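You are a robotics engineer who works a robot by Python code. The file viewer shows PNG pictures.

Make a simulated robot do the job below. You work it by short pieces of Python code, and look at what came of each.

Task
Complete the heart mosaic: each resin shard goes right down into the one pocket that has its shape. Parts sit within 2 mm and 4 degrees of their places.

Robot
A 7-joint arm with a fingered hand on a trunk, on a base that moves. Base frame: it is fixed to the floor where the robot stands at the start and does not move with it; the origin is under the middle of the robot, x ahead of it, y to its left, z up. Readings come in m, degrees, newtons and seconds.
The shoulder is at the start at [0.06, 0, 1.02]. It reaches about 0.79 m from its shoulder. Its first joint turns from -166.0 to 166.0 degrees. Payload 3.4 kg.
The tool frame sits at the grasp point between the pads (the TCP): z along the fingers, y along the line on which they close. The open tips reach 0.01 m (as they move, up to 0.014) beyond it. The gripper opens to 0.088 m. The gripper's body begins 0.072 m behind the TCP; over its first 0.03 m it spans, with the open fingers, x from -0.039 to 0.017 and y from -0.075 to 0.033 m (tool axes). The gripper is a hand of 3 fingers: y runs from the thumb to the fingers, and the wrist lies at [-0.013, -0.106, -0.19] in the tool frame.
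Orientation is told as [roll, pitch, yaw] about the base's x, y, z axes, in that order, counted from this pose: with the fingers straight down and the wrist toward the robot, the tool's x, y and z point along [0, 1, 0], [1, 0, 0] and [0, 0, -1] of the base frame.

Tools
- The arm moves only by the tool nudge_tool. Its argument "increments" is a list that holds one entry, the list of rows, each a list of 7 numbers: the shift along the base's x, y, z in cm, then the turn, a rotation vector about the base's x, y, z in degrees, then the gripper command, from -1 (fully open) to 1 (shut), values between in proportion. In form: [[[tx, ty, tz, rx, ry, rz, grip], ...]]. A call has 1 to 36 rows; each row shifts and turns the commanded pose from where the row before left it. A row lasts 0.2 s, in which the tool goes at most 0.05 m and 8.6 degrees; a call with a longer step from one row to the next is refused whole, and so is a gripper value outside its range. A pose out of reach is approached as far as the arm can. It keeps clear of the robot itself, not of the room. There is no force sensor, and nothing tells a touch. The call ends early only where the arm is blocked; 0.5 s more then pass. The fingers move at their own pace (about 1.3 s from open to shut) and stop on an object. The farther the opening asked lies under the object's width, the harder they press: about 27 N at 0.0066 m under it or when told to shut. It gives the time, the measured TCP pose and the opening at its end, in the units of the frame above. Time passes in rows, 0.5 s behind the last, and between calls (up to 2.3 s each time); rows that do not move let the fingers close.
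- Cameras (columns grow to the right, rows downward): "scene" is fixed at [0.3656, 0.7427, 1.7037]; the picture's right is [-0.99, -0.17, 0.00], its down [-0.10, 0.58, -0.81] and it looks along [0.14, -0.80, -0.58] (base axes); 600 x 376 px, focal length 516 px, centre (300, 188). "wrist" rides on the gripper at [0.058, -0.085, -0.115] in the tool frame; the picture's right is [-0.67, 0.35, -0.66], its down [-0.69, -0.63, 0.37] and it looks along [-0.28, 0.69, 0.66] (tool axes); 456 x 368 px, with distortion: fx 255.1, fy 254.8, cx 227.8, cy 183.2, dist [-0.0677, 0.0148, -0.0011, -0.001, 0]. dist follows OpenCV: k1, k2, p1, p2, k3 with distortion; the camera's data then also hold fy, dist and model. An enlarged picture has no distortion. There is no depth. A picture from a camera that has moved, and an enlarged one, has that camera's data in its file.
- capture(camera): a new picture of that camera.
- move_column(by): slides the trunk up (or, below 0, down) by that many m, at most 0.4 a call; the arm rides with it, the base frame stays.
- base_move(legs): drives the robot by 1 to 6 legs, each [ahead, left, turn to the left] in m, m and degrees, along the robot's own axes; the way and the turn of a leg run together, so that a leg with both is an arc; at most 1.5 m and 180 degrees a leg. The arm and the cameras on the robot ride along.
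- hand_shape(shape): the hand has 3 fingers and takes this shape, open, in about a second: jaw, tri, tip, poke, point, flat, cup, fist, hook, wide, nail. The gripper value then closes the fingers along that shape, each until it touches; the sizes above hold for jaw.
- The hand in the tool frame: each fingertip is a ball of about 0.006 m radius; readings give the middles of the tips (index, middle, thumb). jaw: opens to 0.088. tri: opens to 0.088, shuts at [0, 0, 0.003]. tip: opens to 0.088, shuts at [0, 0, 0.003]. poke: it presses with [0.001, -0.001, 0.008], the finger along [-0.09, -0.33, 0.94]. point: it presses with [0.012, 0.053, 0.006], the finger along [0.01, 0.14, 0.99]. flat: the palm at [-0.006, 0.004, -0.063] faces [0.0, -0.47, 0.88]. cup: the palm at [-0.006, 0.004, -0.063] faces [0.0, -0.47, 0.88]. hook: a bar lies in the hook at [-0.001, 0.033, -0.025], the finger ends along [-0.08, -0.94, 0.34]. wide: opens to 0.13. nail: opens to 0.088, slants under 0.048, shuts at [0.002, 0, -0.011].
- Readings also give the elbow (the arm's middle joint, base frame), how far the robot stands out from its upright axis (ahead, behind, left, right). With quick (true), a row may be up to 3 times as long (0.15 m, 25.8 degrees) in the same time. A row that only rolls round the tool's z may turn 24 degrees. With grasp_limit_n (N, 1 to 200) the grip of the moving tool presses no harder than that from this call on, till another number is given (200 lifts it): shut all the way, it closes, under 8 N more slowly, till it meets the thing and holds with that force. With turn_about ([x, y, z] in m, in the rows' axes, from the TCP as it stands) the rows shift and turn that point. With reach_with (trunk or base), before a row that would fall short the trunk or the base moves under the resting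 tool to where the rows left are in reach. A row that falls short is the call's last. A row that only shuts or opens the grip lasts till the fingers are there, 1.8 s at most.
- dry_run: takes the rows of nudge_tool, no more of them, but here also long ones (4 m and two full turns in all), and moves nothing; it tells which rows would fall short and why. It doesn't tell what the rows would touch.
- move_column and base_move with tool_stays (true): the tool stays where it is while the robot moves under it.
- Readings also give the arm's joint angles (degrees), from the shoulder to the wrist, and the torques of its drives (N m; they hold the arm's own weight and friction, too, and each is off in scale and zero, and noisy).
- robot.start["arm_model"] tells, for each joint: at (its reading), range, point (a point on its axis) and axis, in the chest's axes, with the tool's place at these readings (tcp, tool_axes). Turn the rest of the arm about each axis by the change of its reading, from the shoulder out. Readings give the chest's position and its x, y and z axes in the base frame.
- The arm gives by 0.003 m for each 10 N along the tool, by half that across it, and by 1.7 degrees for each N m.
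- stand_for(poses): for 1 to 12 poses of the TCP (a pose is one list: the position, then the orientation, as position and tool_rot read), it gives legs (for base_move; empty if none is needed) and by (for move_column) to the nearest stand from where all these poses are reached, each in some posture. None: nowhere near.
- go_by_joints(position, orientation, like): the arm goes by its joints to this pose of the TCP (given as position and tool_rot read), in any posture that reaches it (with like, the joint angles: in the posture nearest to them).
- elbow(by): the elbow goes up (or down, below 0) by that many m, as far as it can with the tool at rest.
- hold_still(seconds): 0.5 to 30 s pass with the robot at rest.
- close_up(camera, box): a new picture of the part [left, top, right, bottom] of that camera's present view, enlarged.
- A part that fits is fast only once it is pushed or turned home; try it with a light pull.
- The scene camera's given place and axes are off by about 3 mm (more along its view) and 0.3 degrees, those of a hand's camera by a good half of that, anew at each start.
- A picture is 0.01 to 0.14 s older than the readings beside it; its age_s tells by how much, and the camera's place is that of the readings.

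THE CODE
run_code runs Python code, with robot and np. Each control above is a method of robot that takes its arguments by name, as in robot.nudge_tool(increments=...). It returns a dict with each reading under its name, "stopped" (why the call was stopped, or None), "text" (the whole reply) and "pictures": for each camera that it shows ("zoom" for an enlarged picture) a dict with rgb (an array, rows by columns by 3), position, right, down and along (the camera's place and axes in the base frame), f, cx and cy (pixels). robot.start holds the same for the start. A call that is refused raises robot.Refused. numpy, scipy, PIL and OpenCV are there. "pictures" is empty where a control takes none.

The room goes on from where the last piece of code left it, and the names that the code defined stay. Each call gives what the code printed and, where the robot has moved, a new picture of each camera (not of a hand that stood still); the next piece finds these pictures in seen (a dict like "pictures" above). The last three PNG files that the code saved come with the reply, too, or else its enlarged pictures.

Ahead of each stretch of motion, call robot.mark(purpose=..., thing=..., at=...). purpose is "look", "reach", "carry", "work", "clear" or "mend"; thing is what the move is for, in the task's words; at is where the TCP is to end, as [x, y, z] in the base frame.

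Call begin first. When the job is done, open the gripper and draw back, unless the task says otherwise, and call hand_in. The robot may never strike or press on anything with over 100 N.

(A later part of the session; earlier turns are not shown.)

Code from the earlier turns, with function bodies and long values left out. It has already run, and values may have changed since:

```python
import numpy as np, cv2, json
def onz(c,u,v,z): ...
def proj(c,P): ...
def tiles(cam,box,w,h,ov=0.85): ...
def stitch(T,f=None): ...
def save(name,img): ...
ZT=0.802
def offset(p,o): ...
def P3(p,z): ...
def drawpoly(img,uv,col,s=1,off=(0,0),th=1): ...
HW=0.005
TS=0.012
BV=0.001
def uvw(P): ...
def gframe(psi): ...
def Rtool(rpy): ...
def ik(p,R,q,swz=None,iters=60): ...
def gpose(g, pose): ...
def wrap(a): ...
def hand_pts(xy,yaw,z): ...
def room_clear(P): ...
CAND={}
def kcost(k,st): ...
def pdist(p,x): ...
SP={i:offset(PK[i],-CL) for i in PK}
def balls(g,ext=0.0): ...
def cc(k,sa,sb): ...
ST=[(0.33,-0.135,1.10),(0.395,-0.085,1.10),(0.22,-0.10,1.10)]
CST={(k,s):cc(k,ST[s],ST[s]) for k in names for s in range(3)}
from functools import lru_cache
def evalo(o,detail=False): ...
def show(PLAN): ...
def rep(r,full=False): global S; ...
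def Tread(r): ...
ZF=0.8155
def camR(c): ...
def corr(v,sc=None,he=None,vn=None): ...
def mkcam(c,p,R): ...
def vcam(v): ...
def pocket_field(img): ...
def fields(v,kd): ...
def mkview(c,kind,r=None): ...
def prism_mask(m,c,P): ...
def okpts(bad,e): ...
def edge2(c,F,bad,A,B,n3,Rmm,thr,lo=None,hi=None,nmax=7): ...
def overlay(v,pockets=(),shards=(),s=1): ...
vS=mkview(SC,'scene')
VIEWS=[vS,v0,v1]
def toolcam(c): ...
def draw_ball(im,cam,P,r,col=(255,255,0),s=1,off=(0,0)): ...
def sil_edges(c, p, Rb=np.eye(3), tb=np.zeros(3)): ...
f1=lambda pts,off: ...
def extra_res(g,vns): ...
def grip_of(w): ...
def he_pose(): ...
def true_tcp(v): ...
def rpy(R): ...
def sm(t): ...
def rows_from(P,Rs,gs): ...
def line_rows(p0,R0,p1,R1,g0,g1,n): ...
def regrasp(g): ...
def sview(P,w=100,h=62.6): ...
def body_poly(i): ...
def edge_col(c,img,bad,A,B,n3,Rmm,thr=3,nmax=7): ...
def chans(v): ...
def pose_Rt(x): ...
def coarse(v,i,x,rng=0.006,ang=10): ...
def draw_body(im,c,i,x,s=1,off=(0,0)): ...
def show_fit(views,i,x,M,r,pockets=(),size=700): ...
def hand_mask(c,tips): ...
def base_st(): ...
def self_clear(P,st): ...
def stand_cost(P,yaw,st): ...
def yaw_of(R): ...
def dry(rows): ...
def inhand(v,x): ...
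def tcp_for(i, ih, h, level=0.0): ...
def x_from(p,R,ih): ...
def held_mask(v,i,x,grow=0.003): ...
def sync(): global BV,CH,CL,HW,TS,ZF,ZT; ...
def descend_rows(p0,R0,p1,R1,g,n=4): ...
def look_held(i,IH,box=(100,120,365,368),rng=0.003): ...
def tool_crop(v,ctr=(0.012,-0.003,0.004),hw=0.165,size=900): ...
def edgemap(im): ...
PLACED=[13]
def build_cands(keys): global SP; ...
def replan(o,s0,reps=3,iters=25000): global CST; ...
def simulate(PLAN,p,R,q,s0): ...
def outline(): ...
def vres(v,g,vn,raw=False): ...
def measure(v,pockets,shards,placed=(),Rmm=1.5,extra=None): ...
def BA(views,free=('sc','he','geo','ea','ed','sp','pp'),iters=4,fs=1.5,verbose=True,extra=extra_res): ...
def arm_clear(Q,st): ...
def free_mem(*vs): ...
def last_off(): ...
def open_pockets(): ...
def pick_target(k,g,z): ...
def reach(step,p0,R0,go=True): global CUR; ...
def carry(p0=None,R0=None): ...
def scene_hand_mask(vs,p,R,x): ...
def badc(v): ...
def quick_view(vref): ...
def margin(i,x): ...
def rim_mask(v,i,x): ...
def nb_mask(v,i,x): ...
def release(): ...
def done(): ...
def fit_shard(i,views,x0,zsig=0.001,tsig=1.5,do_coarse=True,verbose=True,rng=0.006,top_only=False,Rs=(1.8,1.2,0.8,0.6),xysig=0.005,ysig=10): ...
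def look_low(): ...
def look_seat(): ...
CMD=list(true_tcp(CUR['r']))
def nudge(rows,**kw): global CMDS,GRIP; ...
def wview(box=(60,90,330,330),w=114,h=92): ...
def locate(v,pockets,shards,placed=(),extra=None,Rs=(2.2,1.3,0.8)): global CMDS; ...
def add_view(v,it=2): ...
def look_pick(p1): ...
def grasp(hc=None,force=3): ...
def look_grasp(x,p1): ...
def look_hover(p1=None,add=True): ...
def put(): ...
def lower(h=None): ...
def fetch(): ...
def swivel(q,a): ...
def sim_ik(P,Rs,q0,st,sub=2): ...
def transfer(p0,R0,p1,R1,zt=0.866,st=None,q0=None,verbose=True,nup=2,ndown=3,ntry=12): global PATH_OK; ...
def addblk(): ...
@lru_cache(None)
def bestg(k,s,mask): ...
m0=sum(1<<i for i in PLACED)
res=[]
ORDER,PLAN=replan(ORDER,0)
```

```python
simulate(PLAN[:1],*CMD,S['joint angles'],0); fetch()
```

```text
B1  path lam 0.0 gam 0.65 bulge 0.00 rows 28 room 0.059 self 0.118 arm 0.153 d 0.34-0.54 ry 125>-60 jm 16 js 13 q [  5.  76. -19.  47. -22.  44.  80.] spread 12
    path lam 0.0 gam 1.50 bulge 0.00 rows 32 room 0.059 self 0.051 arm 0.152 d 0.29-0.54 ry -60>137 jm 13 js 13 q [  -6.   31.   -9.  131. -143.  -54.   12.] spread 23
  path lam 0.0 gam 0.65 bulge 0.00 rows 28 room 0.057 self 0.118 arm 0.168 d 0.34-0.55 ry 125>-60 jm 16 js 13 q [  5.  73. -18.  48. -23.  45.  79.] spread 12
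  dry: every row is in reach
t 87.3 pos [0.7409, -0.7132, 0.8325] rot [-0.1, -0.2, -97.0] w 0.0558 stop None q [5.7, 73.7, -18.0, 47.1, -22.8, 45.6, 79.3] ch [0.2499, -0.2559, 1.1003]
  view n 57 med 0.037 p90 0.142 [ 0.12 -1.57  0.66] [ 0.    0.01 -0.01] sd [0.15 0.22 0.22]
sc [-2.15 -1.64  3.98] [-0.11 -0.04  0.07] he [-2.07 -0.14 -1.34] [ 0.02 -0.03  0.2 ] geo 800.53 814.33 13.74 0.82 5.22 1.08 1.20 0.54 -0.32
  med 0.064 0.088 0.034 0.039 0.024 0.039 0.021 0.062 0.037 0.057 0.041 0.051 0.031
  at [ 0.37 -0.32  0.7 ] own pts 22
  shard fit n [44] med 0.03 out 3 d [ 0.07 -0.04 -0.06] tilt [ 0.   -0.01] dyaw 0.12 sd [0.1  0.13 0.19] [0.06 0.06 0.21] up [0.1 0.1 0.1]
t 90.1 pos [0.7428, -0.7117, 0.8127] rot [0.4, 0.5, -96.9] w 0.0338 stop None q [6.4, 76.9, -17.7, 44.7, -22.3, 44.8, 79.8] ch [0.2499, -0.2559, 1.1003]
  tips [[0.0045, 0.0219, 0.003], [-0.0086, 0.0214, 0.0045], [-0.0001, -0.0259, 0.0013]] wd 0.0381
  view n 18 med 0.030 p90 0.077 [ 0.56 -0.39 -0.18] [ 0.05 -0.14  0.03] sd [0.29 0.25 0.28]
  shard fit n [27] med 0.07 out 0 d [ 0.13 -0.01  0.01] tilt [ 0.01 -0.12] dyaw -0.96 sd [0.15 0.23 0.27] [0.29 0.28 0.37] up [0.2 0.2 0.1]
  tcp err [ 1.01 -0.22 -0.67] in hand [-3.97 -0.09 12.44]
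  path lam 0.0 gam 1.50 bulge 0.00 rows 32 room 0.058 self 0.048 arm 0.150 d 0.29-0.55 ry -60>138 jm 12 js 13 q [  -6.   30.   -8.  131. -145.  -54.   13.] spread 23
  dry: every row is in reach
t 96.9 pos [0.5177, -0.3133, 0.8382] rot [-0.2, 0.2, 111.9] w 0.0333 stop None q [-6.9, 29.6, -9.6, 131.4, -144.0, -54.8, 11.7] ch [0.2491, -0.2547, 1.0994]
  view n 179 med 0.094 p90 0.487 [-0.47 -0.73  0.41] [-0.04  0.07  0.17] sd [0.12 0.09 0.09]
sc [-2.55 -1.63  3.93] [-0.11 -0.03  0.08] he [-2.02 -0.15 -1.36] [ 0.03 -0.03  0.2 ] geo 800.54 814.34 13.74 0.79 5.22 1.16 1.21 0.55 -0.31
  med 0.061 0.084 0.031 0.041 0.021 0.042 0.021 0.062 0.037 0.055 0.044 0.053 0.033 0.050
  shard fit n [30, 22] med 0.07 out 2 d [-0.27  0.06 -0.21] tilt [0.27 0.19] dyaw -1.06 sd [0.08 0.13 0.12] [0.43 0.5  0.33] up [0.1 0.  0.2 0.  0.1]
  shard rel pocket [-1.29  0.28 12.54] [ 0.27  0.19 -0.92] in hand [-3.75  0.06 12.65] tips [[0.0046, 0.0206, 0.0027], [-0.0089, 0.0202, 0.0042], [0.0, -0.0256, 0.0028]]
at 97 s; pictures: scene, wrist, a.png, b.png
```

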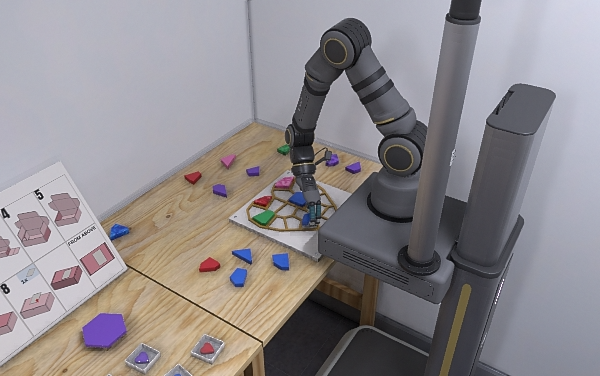

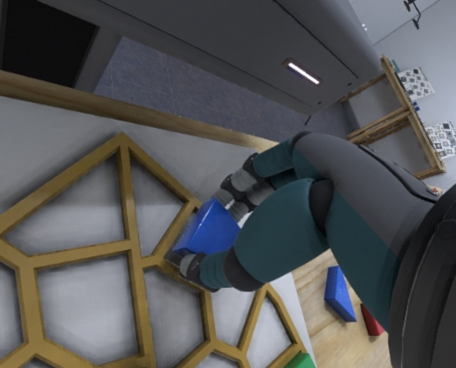

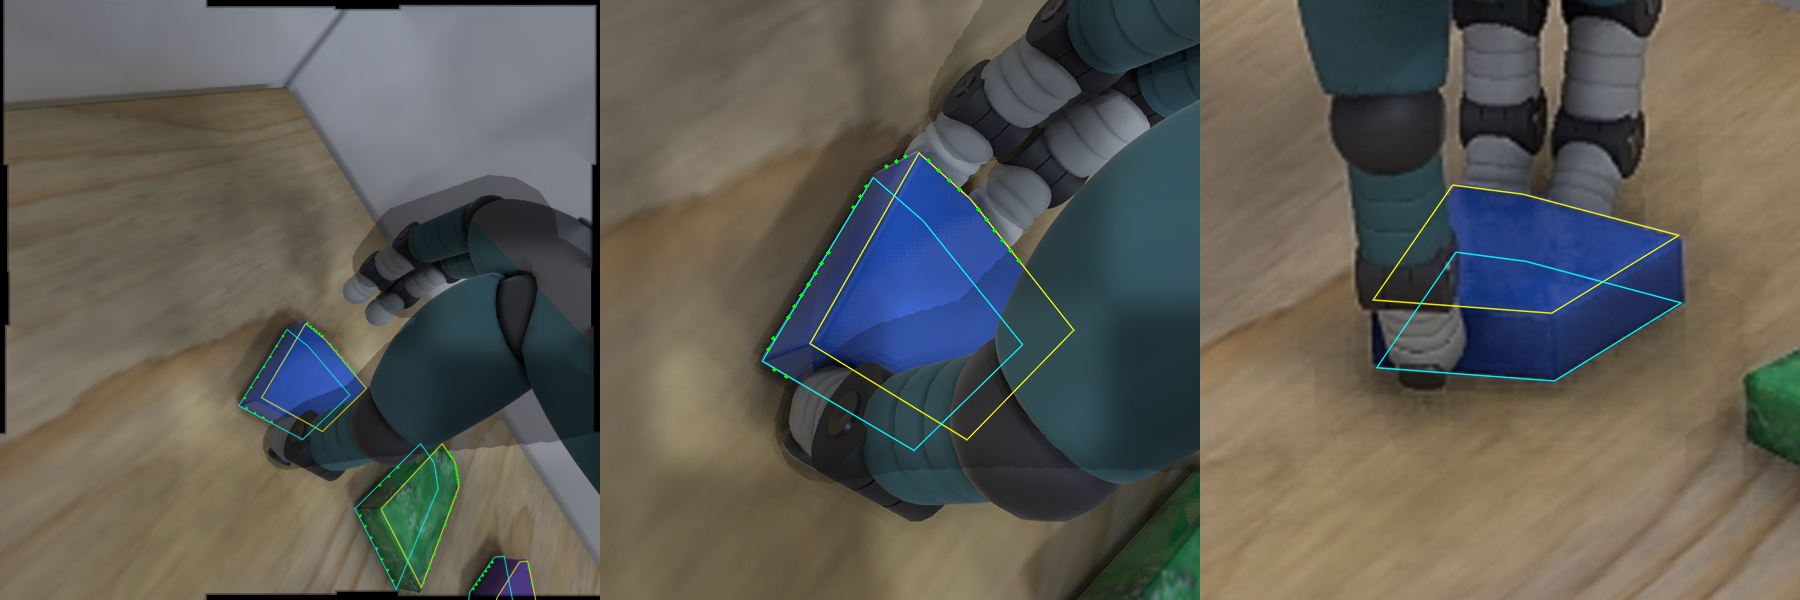

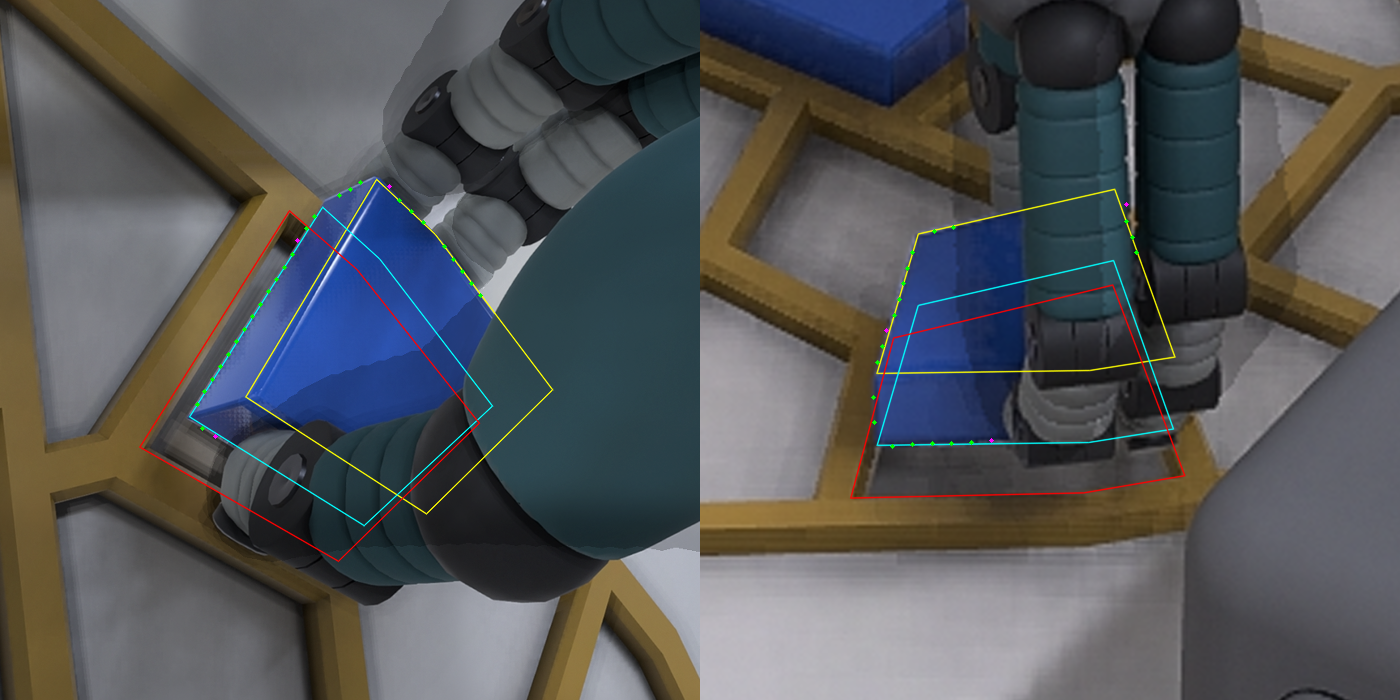

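```python
def put():
    a=lower()
    if CUR['ok'] and CUR['mg']>-0.0004:
        b=release(); im=np.vstack([a,b])
    else: CUR['ok']=False; im=a
    save('c.png',cv2.resize(im,None,fx=0.8,fy=0.8,interpolation=cv2.INTER_AREA))
put()
if CUR['ok']: done(); print(PLAN[0]); fetch()
```

```text
lower to 3.4
t 98.1 pos [0.5188, -0.3127, 0.8286] rot [-0.3, 0.2, 112.7] w 0.0333 stop None q [-7.0, 31.9, -9.2, 130.2, -143.8, -54.0, 10.7] ch [0.2491, -0.2547, 1.0994]
  view n 156 med 0.060 p90 0.419 [ 0.92 -0.02  0.16] [-0.03 -0.01  0.12] sd [0.11 0.09 0.1 ]
  shard fit n [11, 16] med 0.07 out 8 d [ 0.14 -0.2   0.13] tilt [0.22 0.2 ] dyaw -1.23 sd [0.12 0.17 0.15] [0.48 0.44 0.51] up [ 0.7  0.6 -0.4]
  shard rel pocket [0.97 0.11 3.48] [ 0.22  0.2  -1.2 ] margin -0.64 tips [[0.0046, 0.0206, 0.0027], [-0.0086, 0.0203, 0.0023], [0.0, -0.0256, 0.0028]]
at 98 s; pictures: scene, wrist, c.png
```

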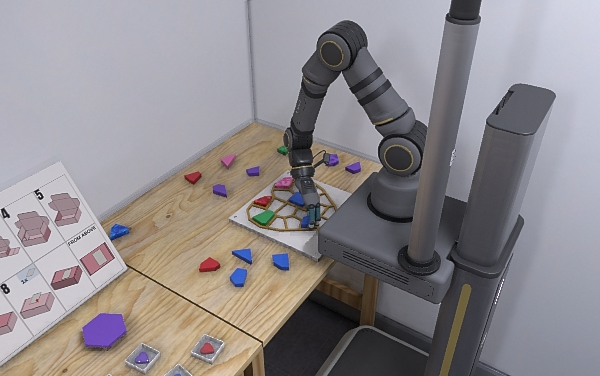

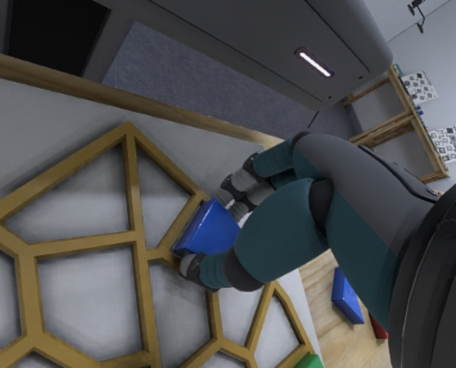

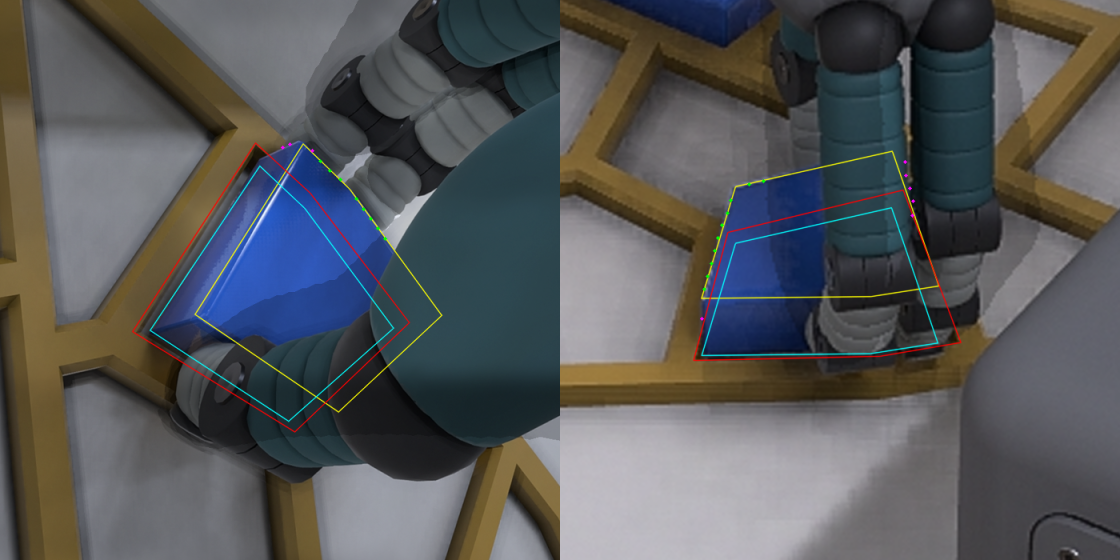

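```python
_sv=sview
def sview(P,w=100,h=62.6):
    v=_sv(P,w,h); f=cv2.GaussianBlur(v['c']['rgb'].astype(np.float32),(0,0),0.8)+6; r,g,b=f[...,0],f[...,1],f[...,2]
    teal=((g>r*1.2)&(b>g*0.98)&(b<g*1.42)).astype(np.uint8); teal=cv2.morphologyEx(teal,cv2.MORPH_OPEN,np.ones((5,5),np.uint8)); v['bad']|=cv2.dilate(teal,np.ones((9,9),np.uint8)); return v
save('c.png',release())
```

```text
t 99.4 pos [0.5187, -0.3127, 0.8284] rot [-0.3, 0.2, 112.7] w 0.0498 stop None q [-7.0, 31.9, -9.2, 130.2, -143.7, -53.9, 10.7] ch [0.2491, -0.2547, 1.0994]
  view n 151 med 0.046 p90 0.388 [ 0.28 -0.24 -0.53] [-0.03  0.01  0.14] sd [0.11 0.09 0.1 ]
  shard fit n [10, 11] med 0.05 out 1 d [ 0.22  0.25 -0.01] tilt [-0.04  0.11] dyaw 0.04 sd [0.13 0.17 0.15] [0.49 0.44 0.54] up [-0.]
  seat [ 0.22  0.25 -0.01] [-0.04  0.11  0.04] margin 0.56 True
at 99 s; pictures: scene, wrist, c.png
```

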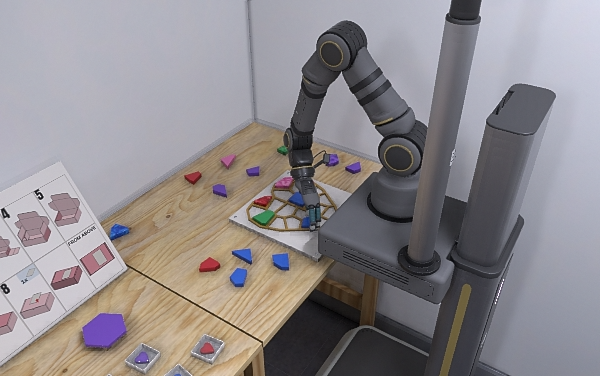

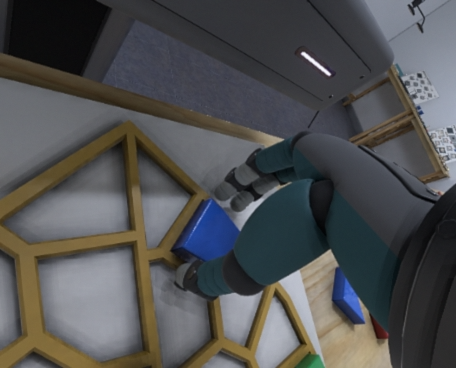

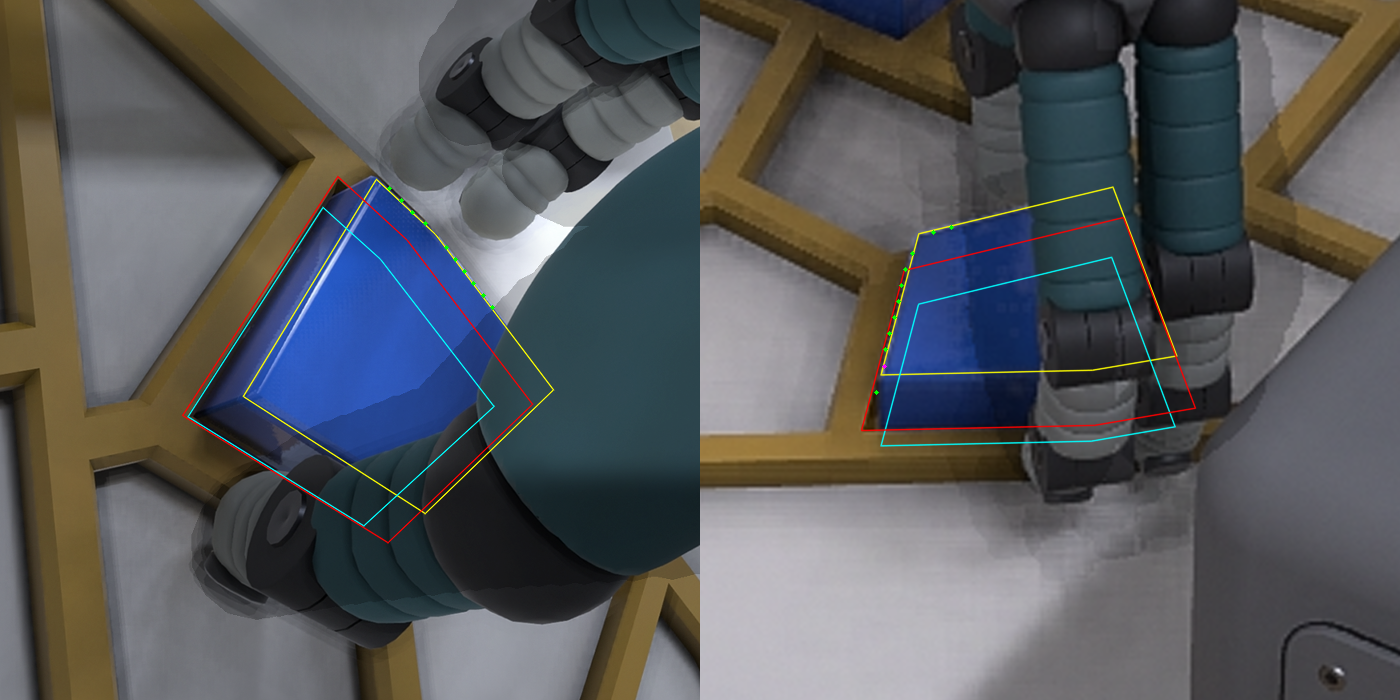

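```python
done(); c=vcam(vS)
for nm,p in dict(back1=(30,583),back2=(935,0),r1=(1010,0),r2=(1858,284),r_top=(1858,268),r_top2=(1060,0)).items(): print(nm,uvw(onz(c,*p,ZT)).round(3))
v=VIEWS[-2]; c=vcam(v); H,W=c['rgb'].shape[:2]
for p in[(287,88),(375,212),(5,107),(590,545)]: print(uvw(onz(c,p[0]*W/600,p[1]*H/600,ZT)).round(3))
save('d.png',cv2.resize(c['rgb'],None,fx=0.7,fy=0.7,interpolation=cv2.INTER_AREA))
simulate(PLAN[:2],*CMD,S['joint angles'],0)
```

```text
back1 [1.1   0.214 0.801]
back2 [ 1.09  -0.445  0.801]
r1 [ 1.052 -0.47   0.801]
r2 [ 0.503 -0.467  0.801]
r_top [ 0.509 -0.481  0.801]
r_top2 [ 1.027 -0.486  0.801]
[ 1.096 -0.469  0.801]
[ 1.006 -0.476  0.801]
[ 1.098 -0.326  0.801]
[ 0.74  -0.475  0.801]
V1  path lam 0.0 gam 1.00 bulge 0.00 rows 22 room 0.022 self 0.049 arm 0.104 d 0.30-0.40 ry 138>50 jm 15 js 5 q [ 21.  49. -22. 103. -86. -40.  56.] spread 13
    path lam 0.0 gam 1.00 bulge 0.00 rows 15 room 0.022 self 0.127 arm 0.103 d 0.35-0.40 ry 50>100 jm 41 js 5 q [   5.   39.  -16.  116. -118.  -54.   30.] spread 15
V5  path lam 0.5 gam 1.00 bulge 0.00 rows 25 room 0.107 self 0.129 arm 0.165 d 0.35-0.52 ry 100>-94 jm 41 js 13 q [-33.  70. -27.  61. -14.  57. 106.] spread 12
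    path lam 0.5 gam 1.00 bulge 0.00 rows 25 room 0.107 self 0.115 arm 0.164 d 0.34-0.52 ry -94>102 jm 39 js 14 q [   9.   39.  -21.  117. -116.  -57.   27.] spread 25
at 99 s; pictures: d.png
```

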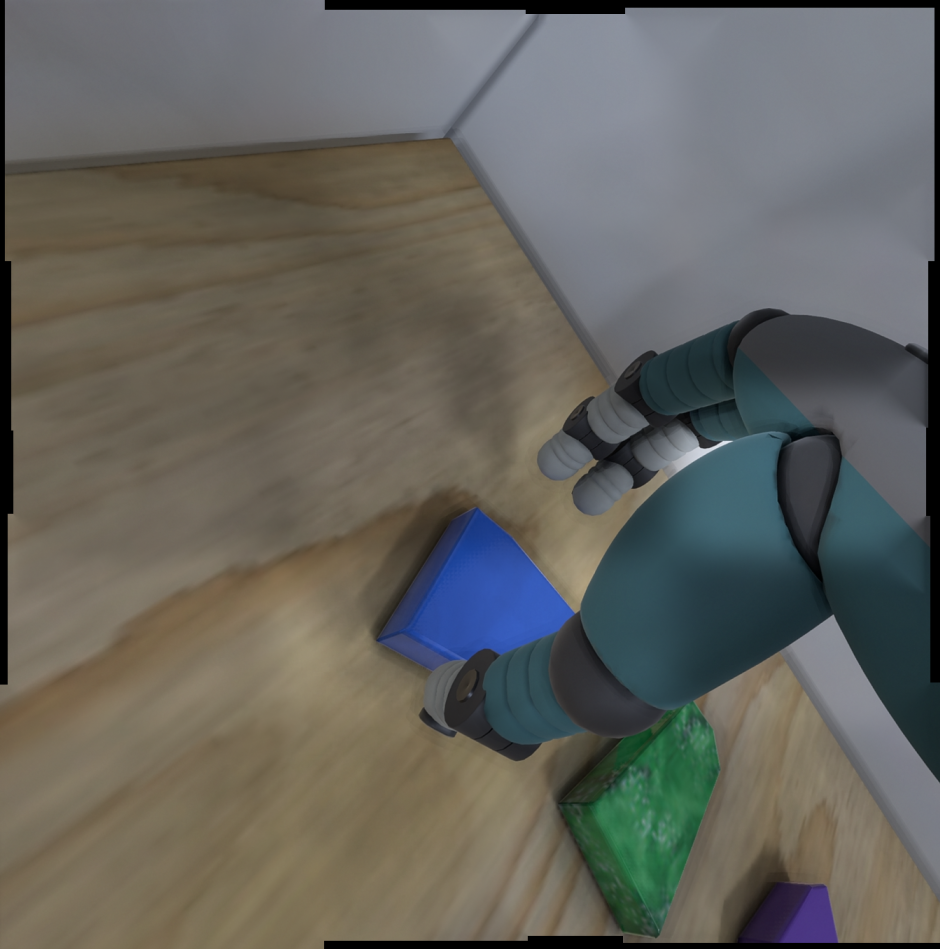

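```python
fetch()
```

```text
path lam 0.0 gam 1.00 bulge 0.00 rows 22 room 0.022 self 0.050 arm 0.108 d 0.30-0.41 ry 138>50 jm 15 js 5 q [ 19.  47. -24. 103. -90. -41.  60.] spread 13
  dry: every row is in reach
t 104.3 pos [0.5936, -0.65, 0.8334] rot [0.2, 0.0, -13.4] w 0.0619 stop None q [18.9, 47.0, -24.6, 102.9, -89.2, -41.1, 60.0] ch [0.249, -0.2552, 1.0994]
  view n 61 med 0.073 p90 0.244 [-0.24 -0.3   0.85] [0.03 0.04 0.  ] sd [0.11 0.18 0.17]
sc [-2.23 -1.72  4.19] [-0.12 -0.04  0.07] he [-2.09 -0.17 -1.36] [ 0.04 -0.04  0.2 ] geo 800.49 814.30 13.76 0.77 5.21 1.18 1.22 0.56 -0.31
  med 0.059 0.084 0.030 0.040 0.020 0.042 0.022 0.059 0.038 0.051 0.043 0.053 0.037 0.050 0.028
  at [-0.23 -0.3   0.91] own pts 21
  shard fit n [46] med 0.02 out 0 d [ 0.01  0.03 -0.03] tilt [0. 0.] dyaw -0.05 sd [0.11 0.09 0.15] [0.06 0.06 0.21] up [-0.1  0.3 -0.1]
t 107.1 pos [0.5949, -0.6506, 0.8117] rot [0.2, 0.0, -13.3] w 0.0403 stop None q [20.0, 50.4, -23.1, 101.7, -85.9, -40.6, 56.5] ch [0.249, -0.2552, 1.0994]
  tips [[0.0061, 0.022, 0.0029], [-0.0093, 0.025, 0.004], [0.0, -0.03, 0.0037]] wd 0.0452
  view: no landmarks
  shard fit n [36] med 0.07 out 2 d [-0.23 -0.59  0.08] tilt [0.12 0.02] dyaw -0.95 sd [0.3  0.2  0.38] [0.27 0.29 0.29] up [0.3 0.3 0.3]
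  tcp err [ 0.04 -0.16 -0.41] in hand [-8.5  -2.83 12.66]
  path lam 0.0 gam 1.00 bulge 0.00 rows 15 room 0.023 self 0.129 arm 0.104 d 0.36-0.41 ry 50>101 jm 40 js 5 q [   4.   38.  -17.  116. -118.  -56.   31.] spread 15
  dry: every row is in reach
t 110.6 pos [0.6128, -0.4238, 0.8383] rot [0.4, 0.0, 57.6] w 0.0403 stop None q [3.7, 38.2, -17.0, 115.8, -118.2, -55.9, 31.8] ch [0.2492, -0.2549, 1.0994]
  view n 297 med 0.091 p90 0.591 [0.   0.03 0.69] [ 0.07 -0.02 -0.01] sd [0.08 0.06 0.08]
sc [-2.38 -1.69  4.3 ] [-0.11 -0.04  0.07] he [-2.07 -0.22 -1.37] [ 0.05 -0.03  0.2 ] geo 800.46 814.29 13.78 0.76 5.20 1.17 1.21 0.56 -0.35
  med 0.060 0.085 0.035 0.044 0.021 0.043 0.021 0.059 0.036 0.055 0.049 0.051 0.039 0.055 0.031 0.060
  shard fit n [36, 26] med 0.08 out 3 d [-0.64 -0.37  1.1 ] tilt [1.12 1.49] dyaw -0.81 sd [0.1  0.08 0.09] [0.37 0.4  0.32] up [ 0.1  0.  -0.   0.3  0.2  0.1]
  shard rel pocket [ 0.55  0.04 13.06] [ 1.12  1.49 -0.97] in hand [-8.15 -3.49 11.56] tips [[0.0061, 0.022, 0.0029], [-0.0085, 0.025, 0.003], [0.0002, -0.0293, 0.0021]]
at 111 s; pictures: scene, wrist, a.png, b.png
```

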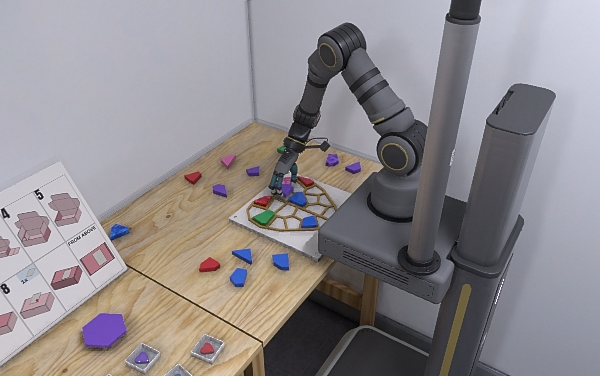

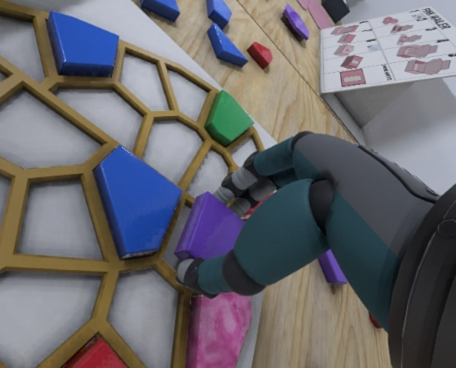

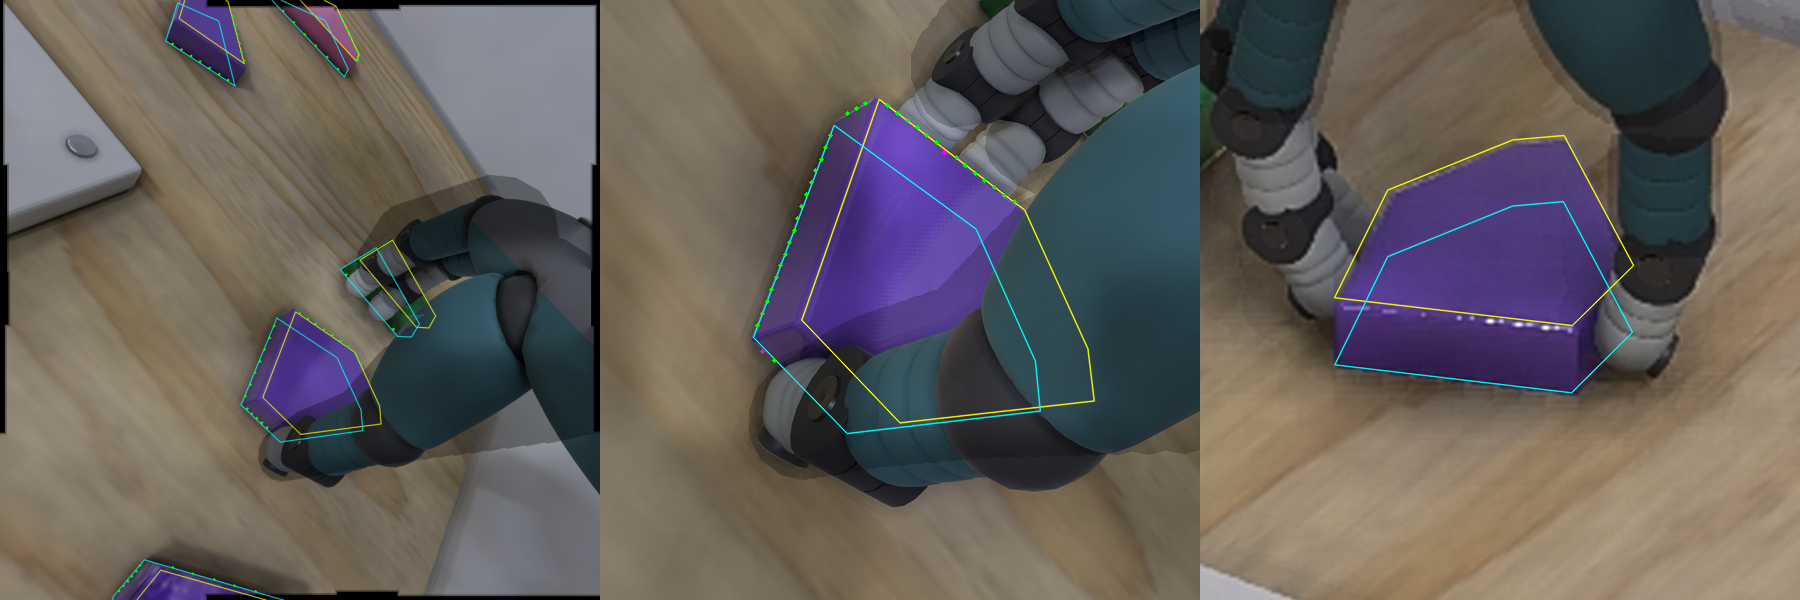

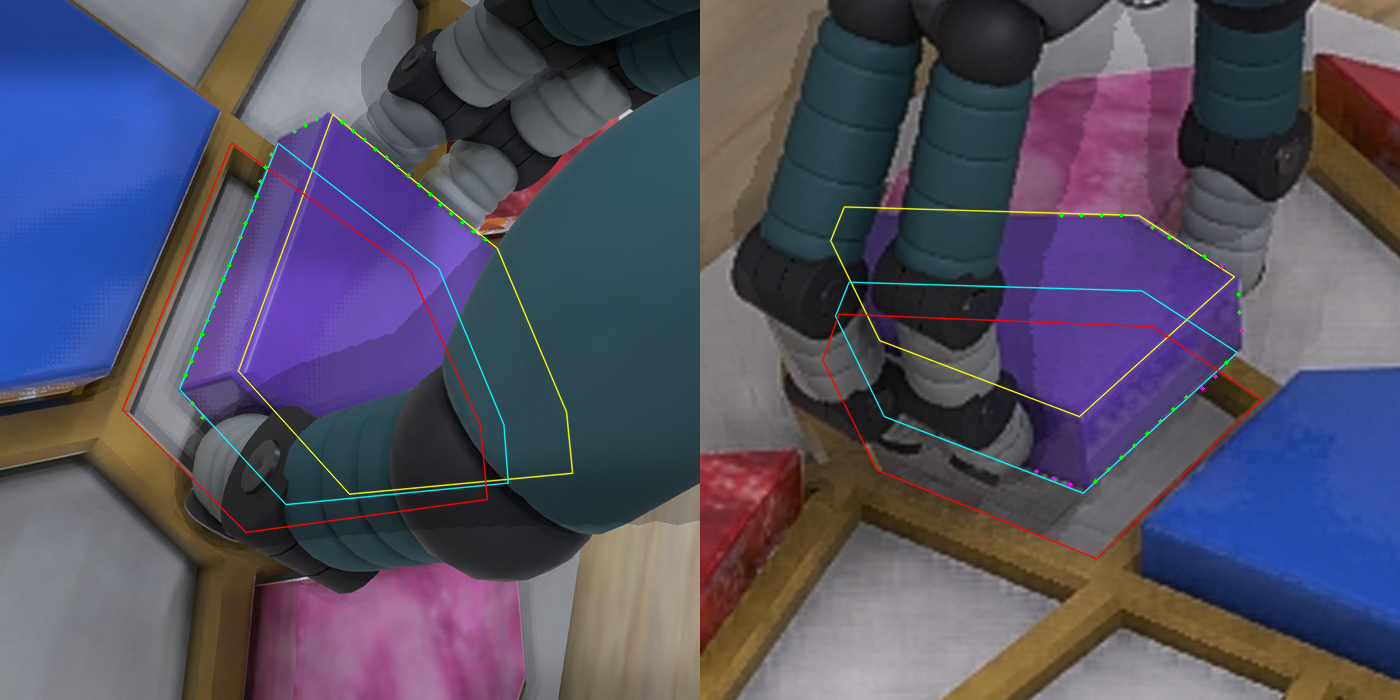

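```python
def lower(h=None):
    i=CUR['i']; p0,R0=true_tcp(CUR['h']); zb=CUR['ih'][0][2]-(max(t[2] for t in S['fingertips'])+0.0064)
    if h is None: h=(TS-zb+0.0003) if CUR['blk'] else max(0.0015,HW-zb+0.0006)
    p1,R1=tcp_for(i,CUR['ih'],h,level=0.5); assert np.linalg.norm((p1-p0)[:2])<0.008; print('  lower to %.1f'%(h*1e3))
    robot.mark(purpose='carry',thing=CUR['name'],at=[float(a) for a in p1]); nudge(descend_rows(p0,R0,p1,R1,1.0,4 if p0[2]-p1[2]>0.006 else 3)); return look_low()
def put():
    a=lower(); inside=CUR['x'][2]-ZF<HW-0.001
    if CUR['ok'] and CUR['mg']>(-0.0008 if inside else -0.0002):
        b=release(); im=np.vstack([a,b])
    else: CUR['ok']=False; im=a
    save('c.png',cv2.resize(im,None,fx=0.8,fy=0.8,interpolation=cv2.INTER_AREA))
put()
```

```text
lower to 3.6
t 111.7 pos [0.6114, -0.4233, 0.8286] rot [-1.1, 0.1, 58.8] w 0.0404 stop None q [4.4, 39.3, -16.2, 116.2, -116.8, -54.6, 28.1] ch [0.2491, -0.2548, 1.0995]
  view n 204 med 0.055 p90 0.396 [-0.48  0.02 -0.31] [-0.01  0.04  0.03] sd [0.09 0.07 0.07]
  shard fit n [16, 10] med 0.09 out 4 d [-0.33 -0.27  0.3 ] tilt [0.23 0.47] dyaw -0.40 sd [0.28 0.18 0.12] [0.47 0.46 0.49] up [ 0.4  0.1 -0.1]
  shard rel pocket [-0.77 -0.21  3.68] [ 0.23  0.47 -0.41] margin 0.00 tips [[0.0061, 0.022, 0.0029], [-0.0085, 0.025, 0.003], [0.0002, -0.0293, 0.0021]]
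t 112.9 pos [0.6117, -0.4237, 0.8278] rot [-1.1, 0.2, 58.7] w 0.0556 stop None q [4.5, 39.5, -16.2, 116.2, -116.7, -54.5, 28.0] ch [0.2492, -0.2549, 1.0994]
  view n 194 med 0.058 p90 0.523 [-0.36 -0.83 -0.93] [-0.01  0.01  0.04] sd [0.09 0.08 0.08]
  shard fit n [15, 10] med 0.04 out 0 d [ 0.13 -0.55  0.55] tilt [-0.07  0.22] dyaw 0.13 sd [0.27 0.17 0.09] [0.47 0.43 0.43] up [ 0.2 -0.1]
  seat [ 0.13 -0.55  0.55] [-0.07  0.22  0.13] margin 0.17 False
at 113 s; pictures: scene, wrist, c.png
```

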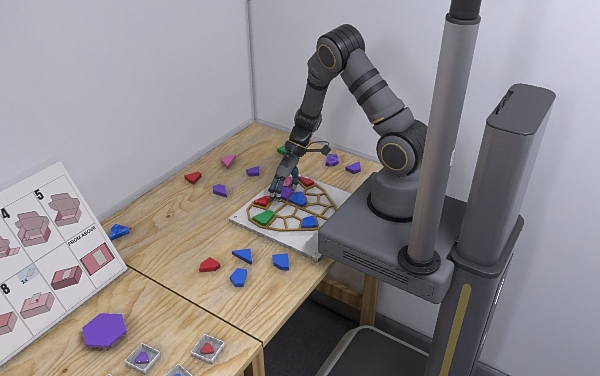

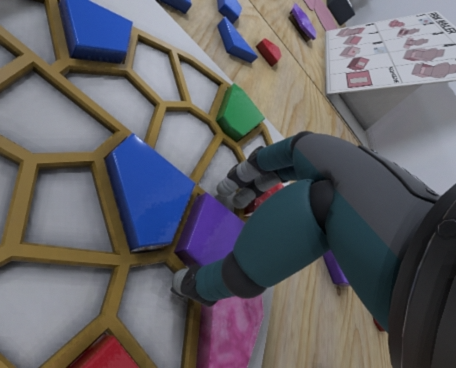

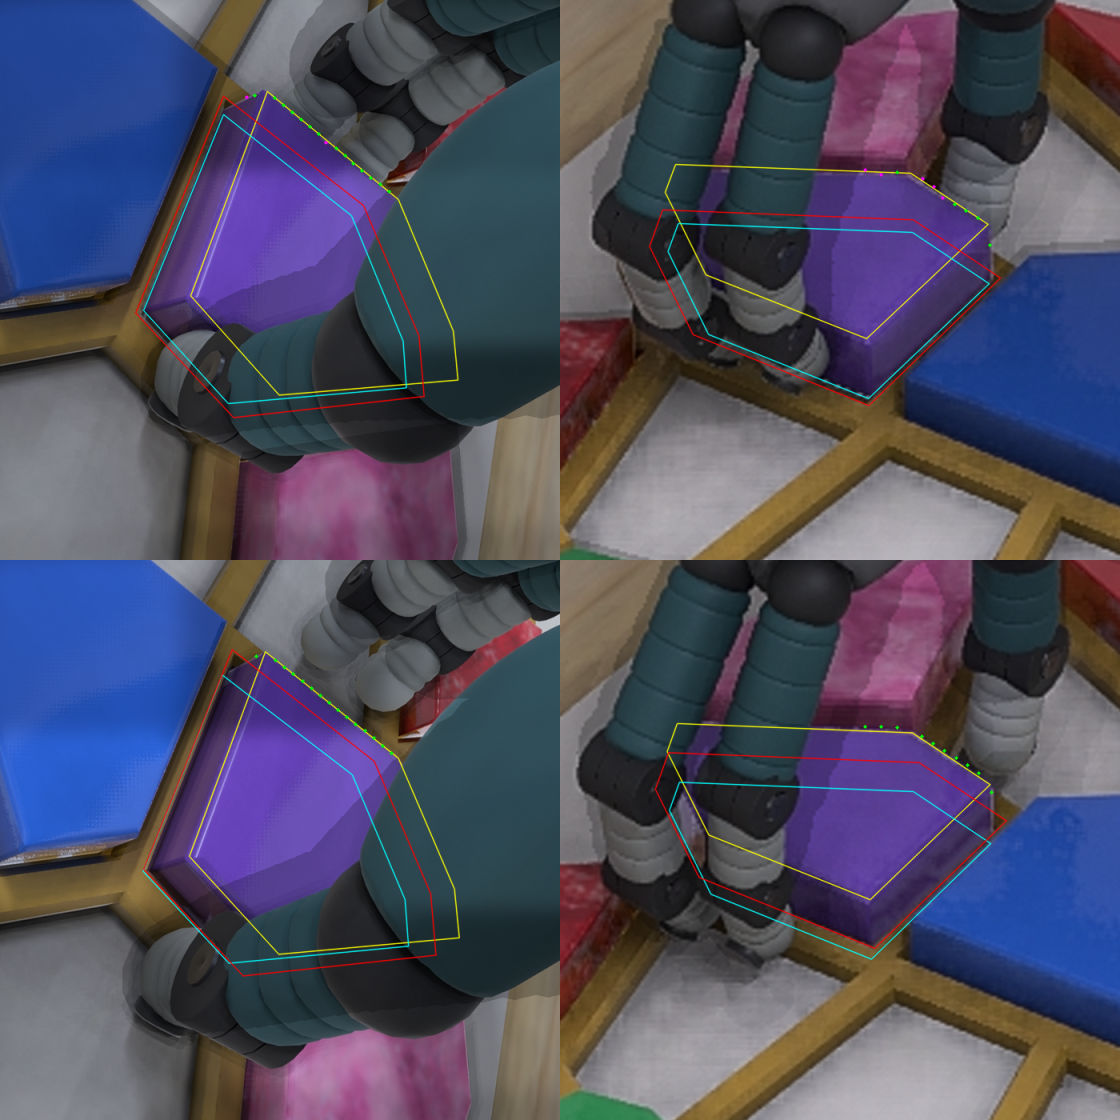

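```python
done(); print(PLAN[0]); im=reach(PLAN[0],*CMD); save('a.png',im)
def board_view():
    v=mkview(stitch(tiles('scene',[240,168,350,240],100,62.6)),'scene'); return v
def check_board(v=None,s=2.6):
    v=v or board_view(); c=vcam(v); im=cv2.resize(v['c']['rgb'],None,fx=s,fy=s,interpolation=cv2.INTER_CUBIC)
    for i in PLACED: drawpoly(im,proj(c,P3(offset(SP[i],-BV*0.3),ZF+TS-BV*0.3)),(255,255,0),s)
    return im
save('b.png',check_board())
```

```text
('V5', 0, 16, 35.84934036164006, True)
  path lam 0.5 gam 1.00 bulge 0.00 rows 26 room 0.106 self 0.132 arm 0.179 d 0.35-0.52 ry 102>-94 jm 41 js 12 q [-34.  68. -29.  63. -12.  58. 104.] spread 12
  dry: every row is in reach
t 118.6 pos [0.8168, -0.4371, 0.8326] rot [-0.1, -0.1, -99.6] w 0.051 stop None q [-33.2, 68.2, -28.5, 62.1, -12.4, 57.9, 104.0] ch [0.25, -0.2547, 1.0993]
  view n 116 med 0.076 p90 0.198 [ 0.35 -0.82  0.92] [-0.01  0.04 -0.  ] sd [0.13 0.1  0.14]
sc [-2.19 -1.4   4.35] [-0.11 -0.05  0.06] he [-2.08 -0.15 -1.32] [ 0.05 -0.04  0.19] geo 800.34 814.18 13.78 0.75 5.19 1.17 1.21 0.56 -0.35
  med 0.060 0.086 0.036 0.045 0.022 0.044 0.022 0.059 0.033 0.052 0.049 0.050 0.039 0.054 0.030 0.055 0.053
  at [0.45 0.65 0.27] own pts 24
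at 119 s; pictures: scene, wrist, a.png, b.png
```

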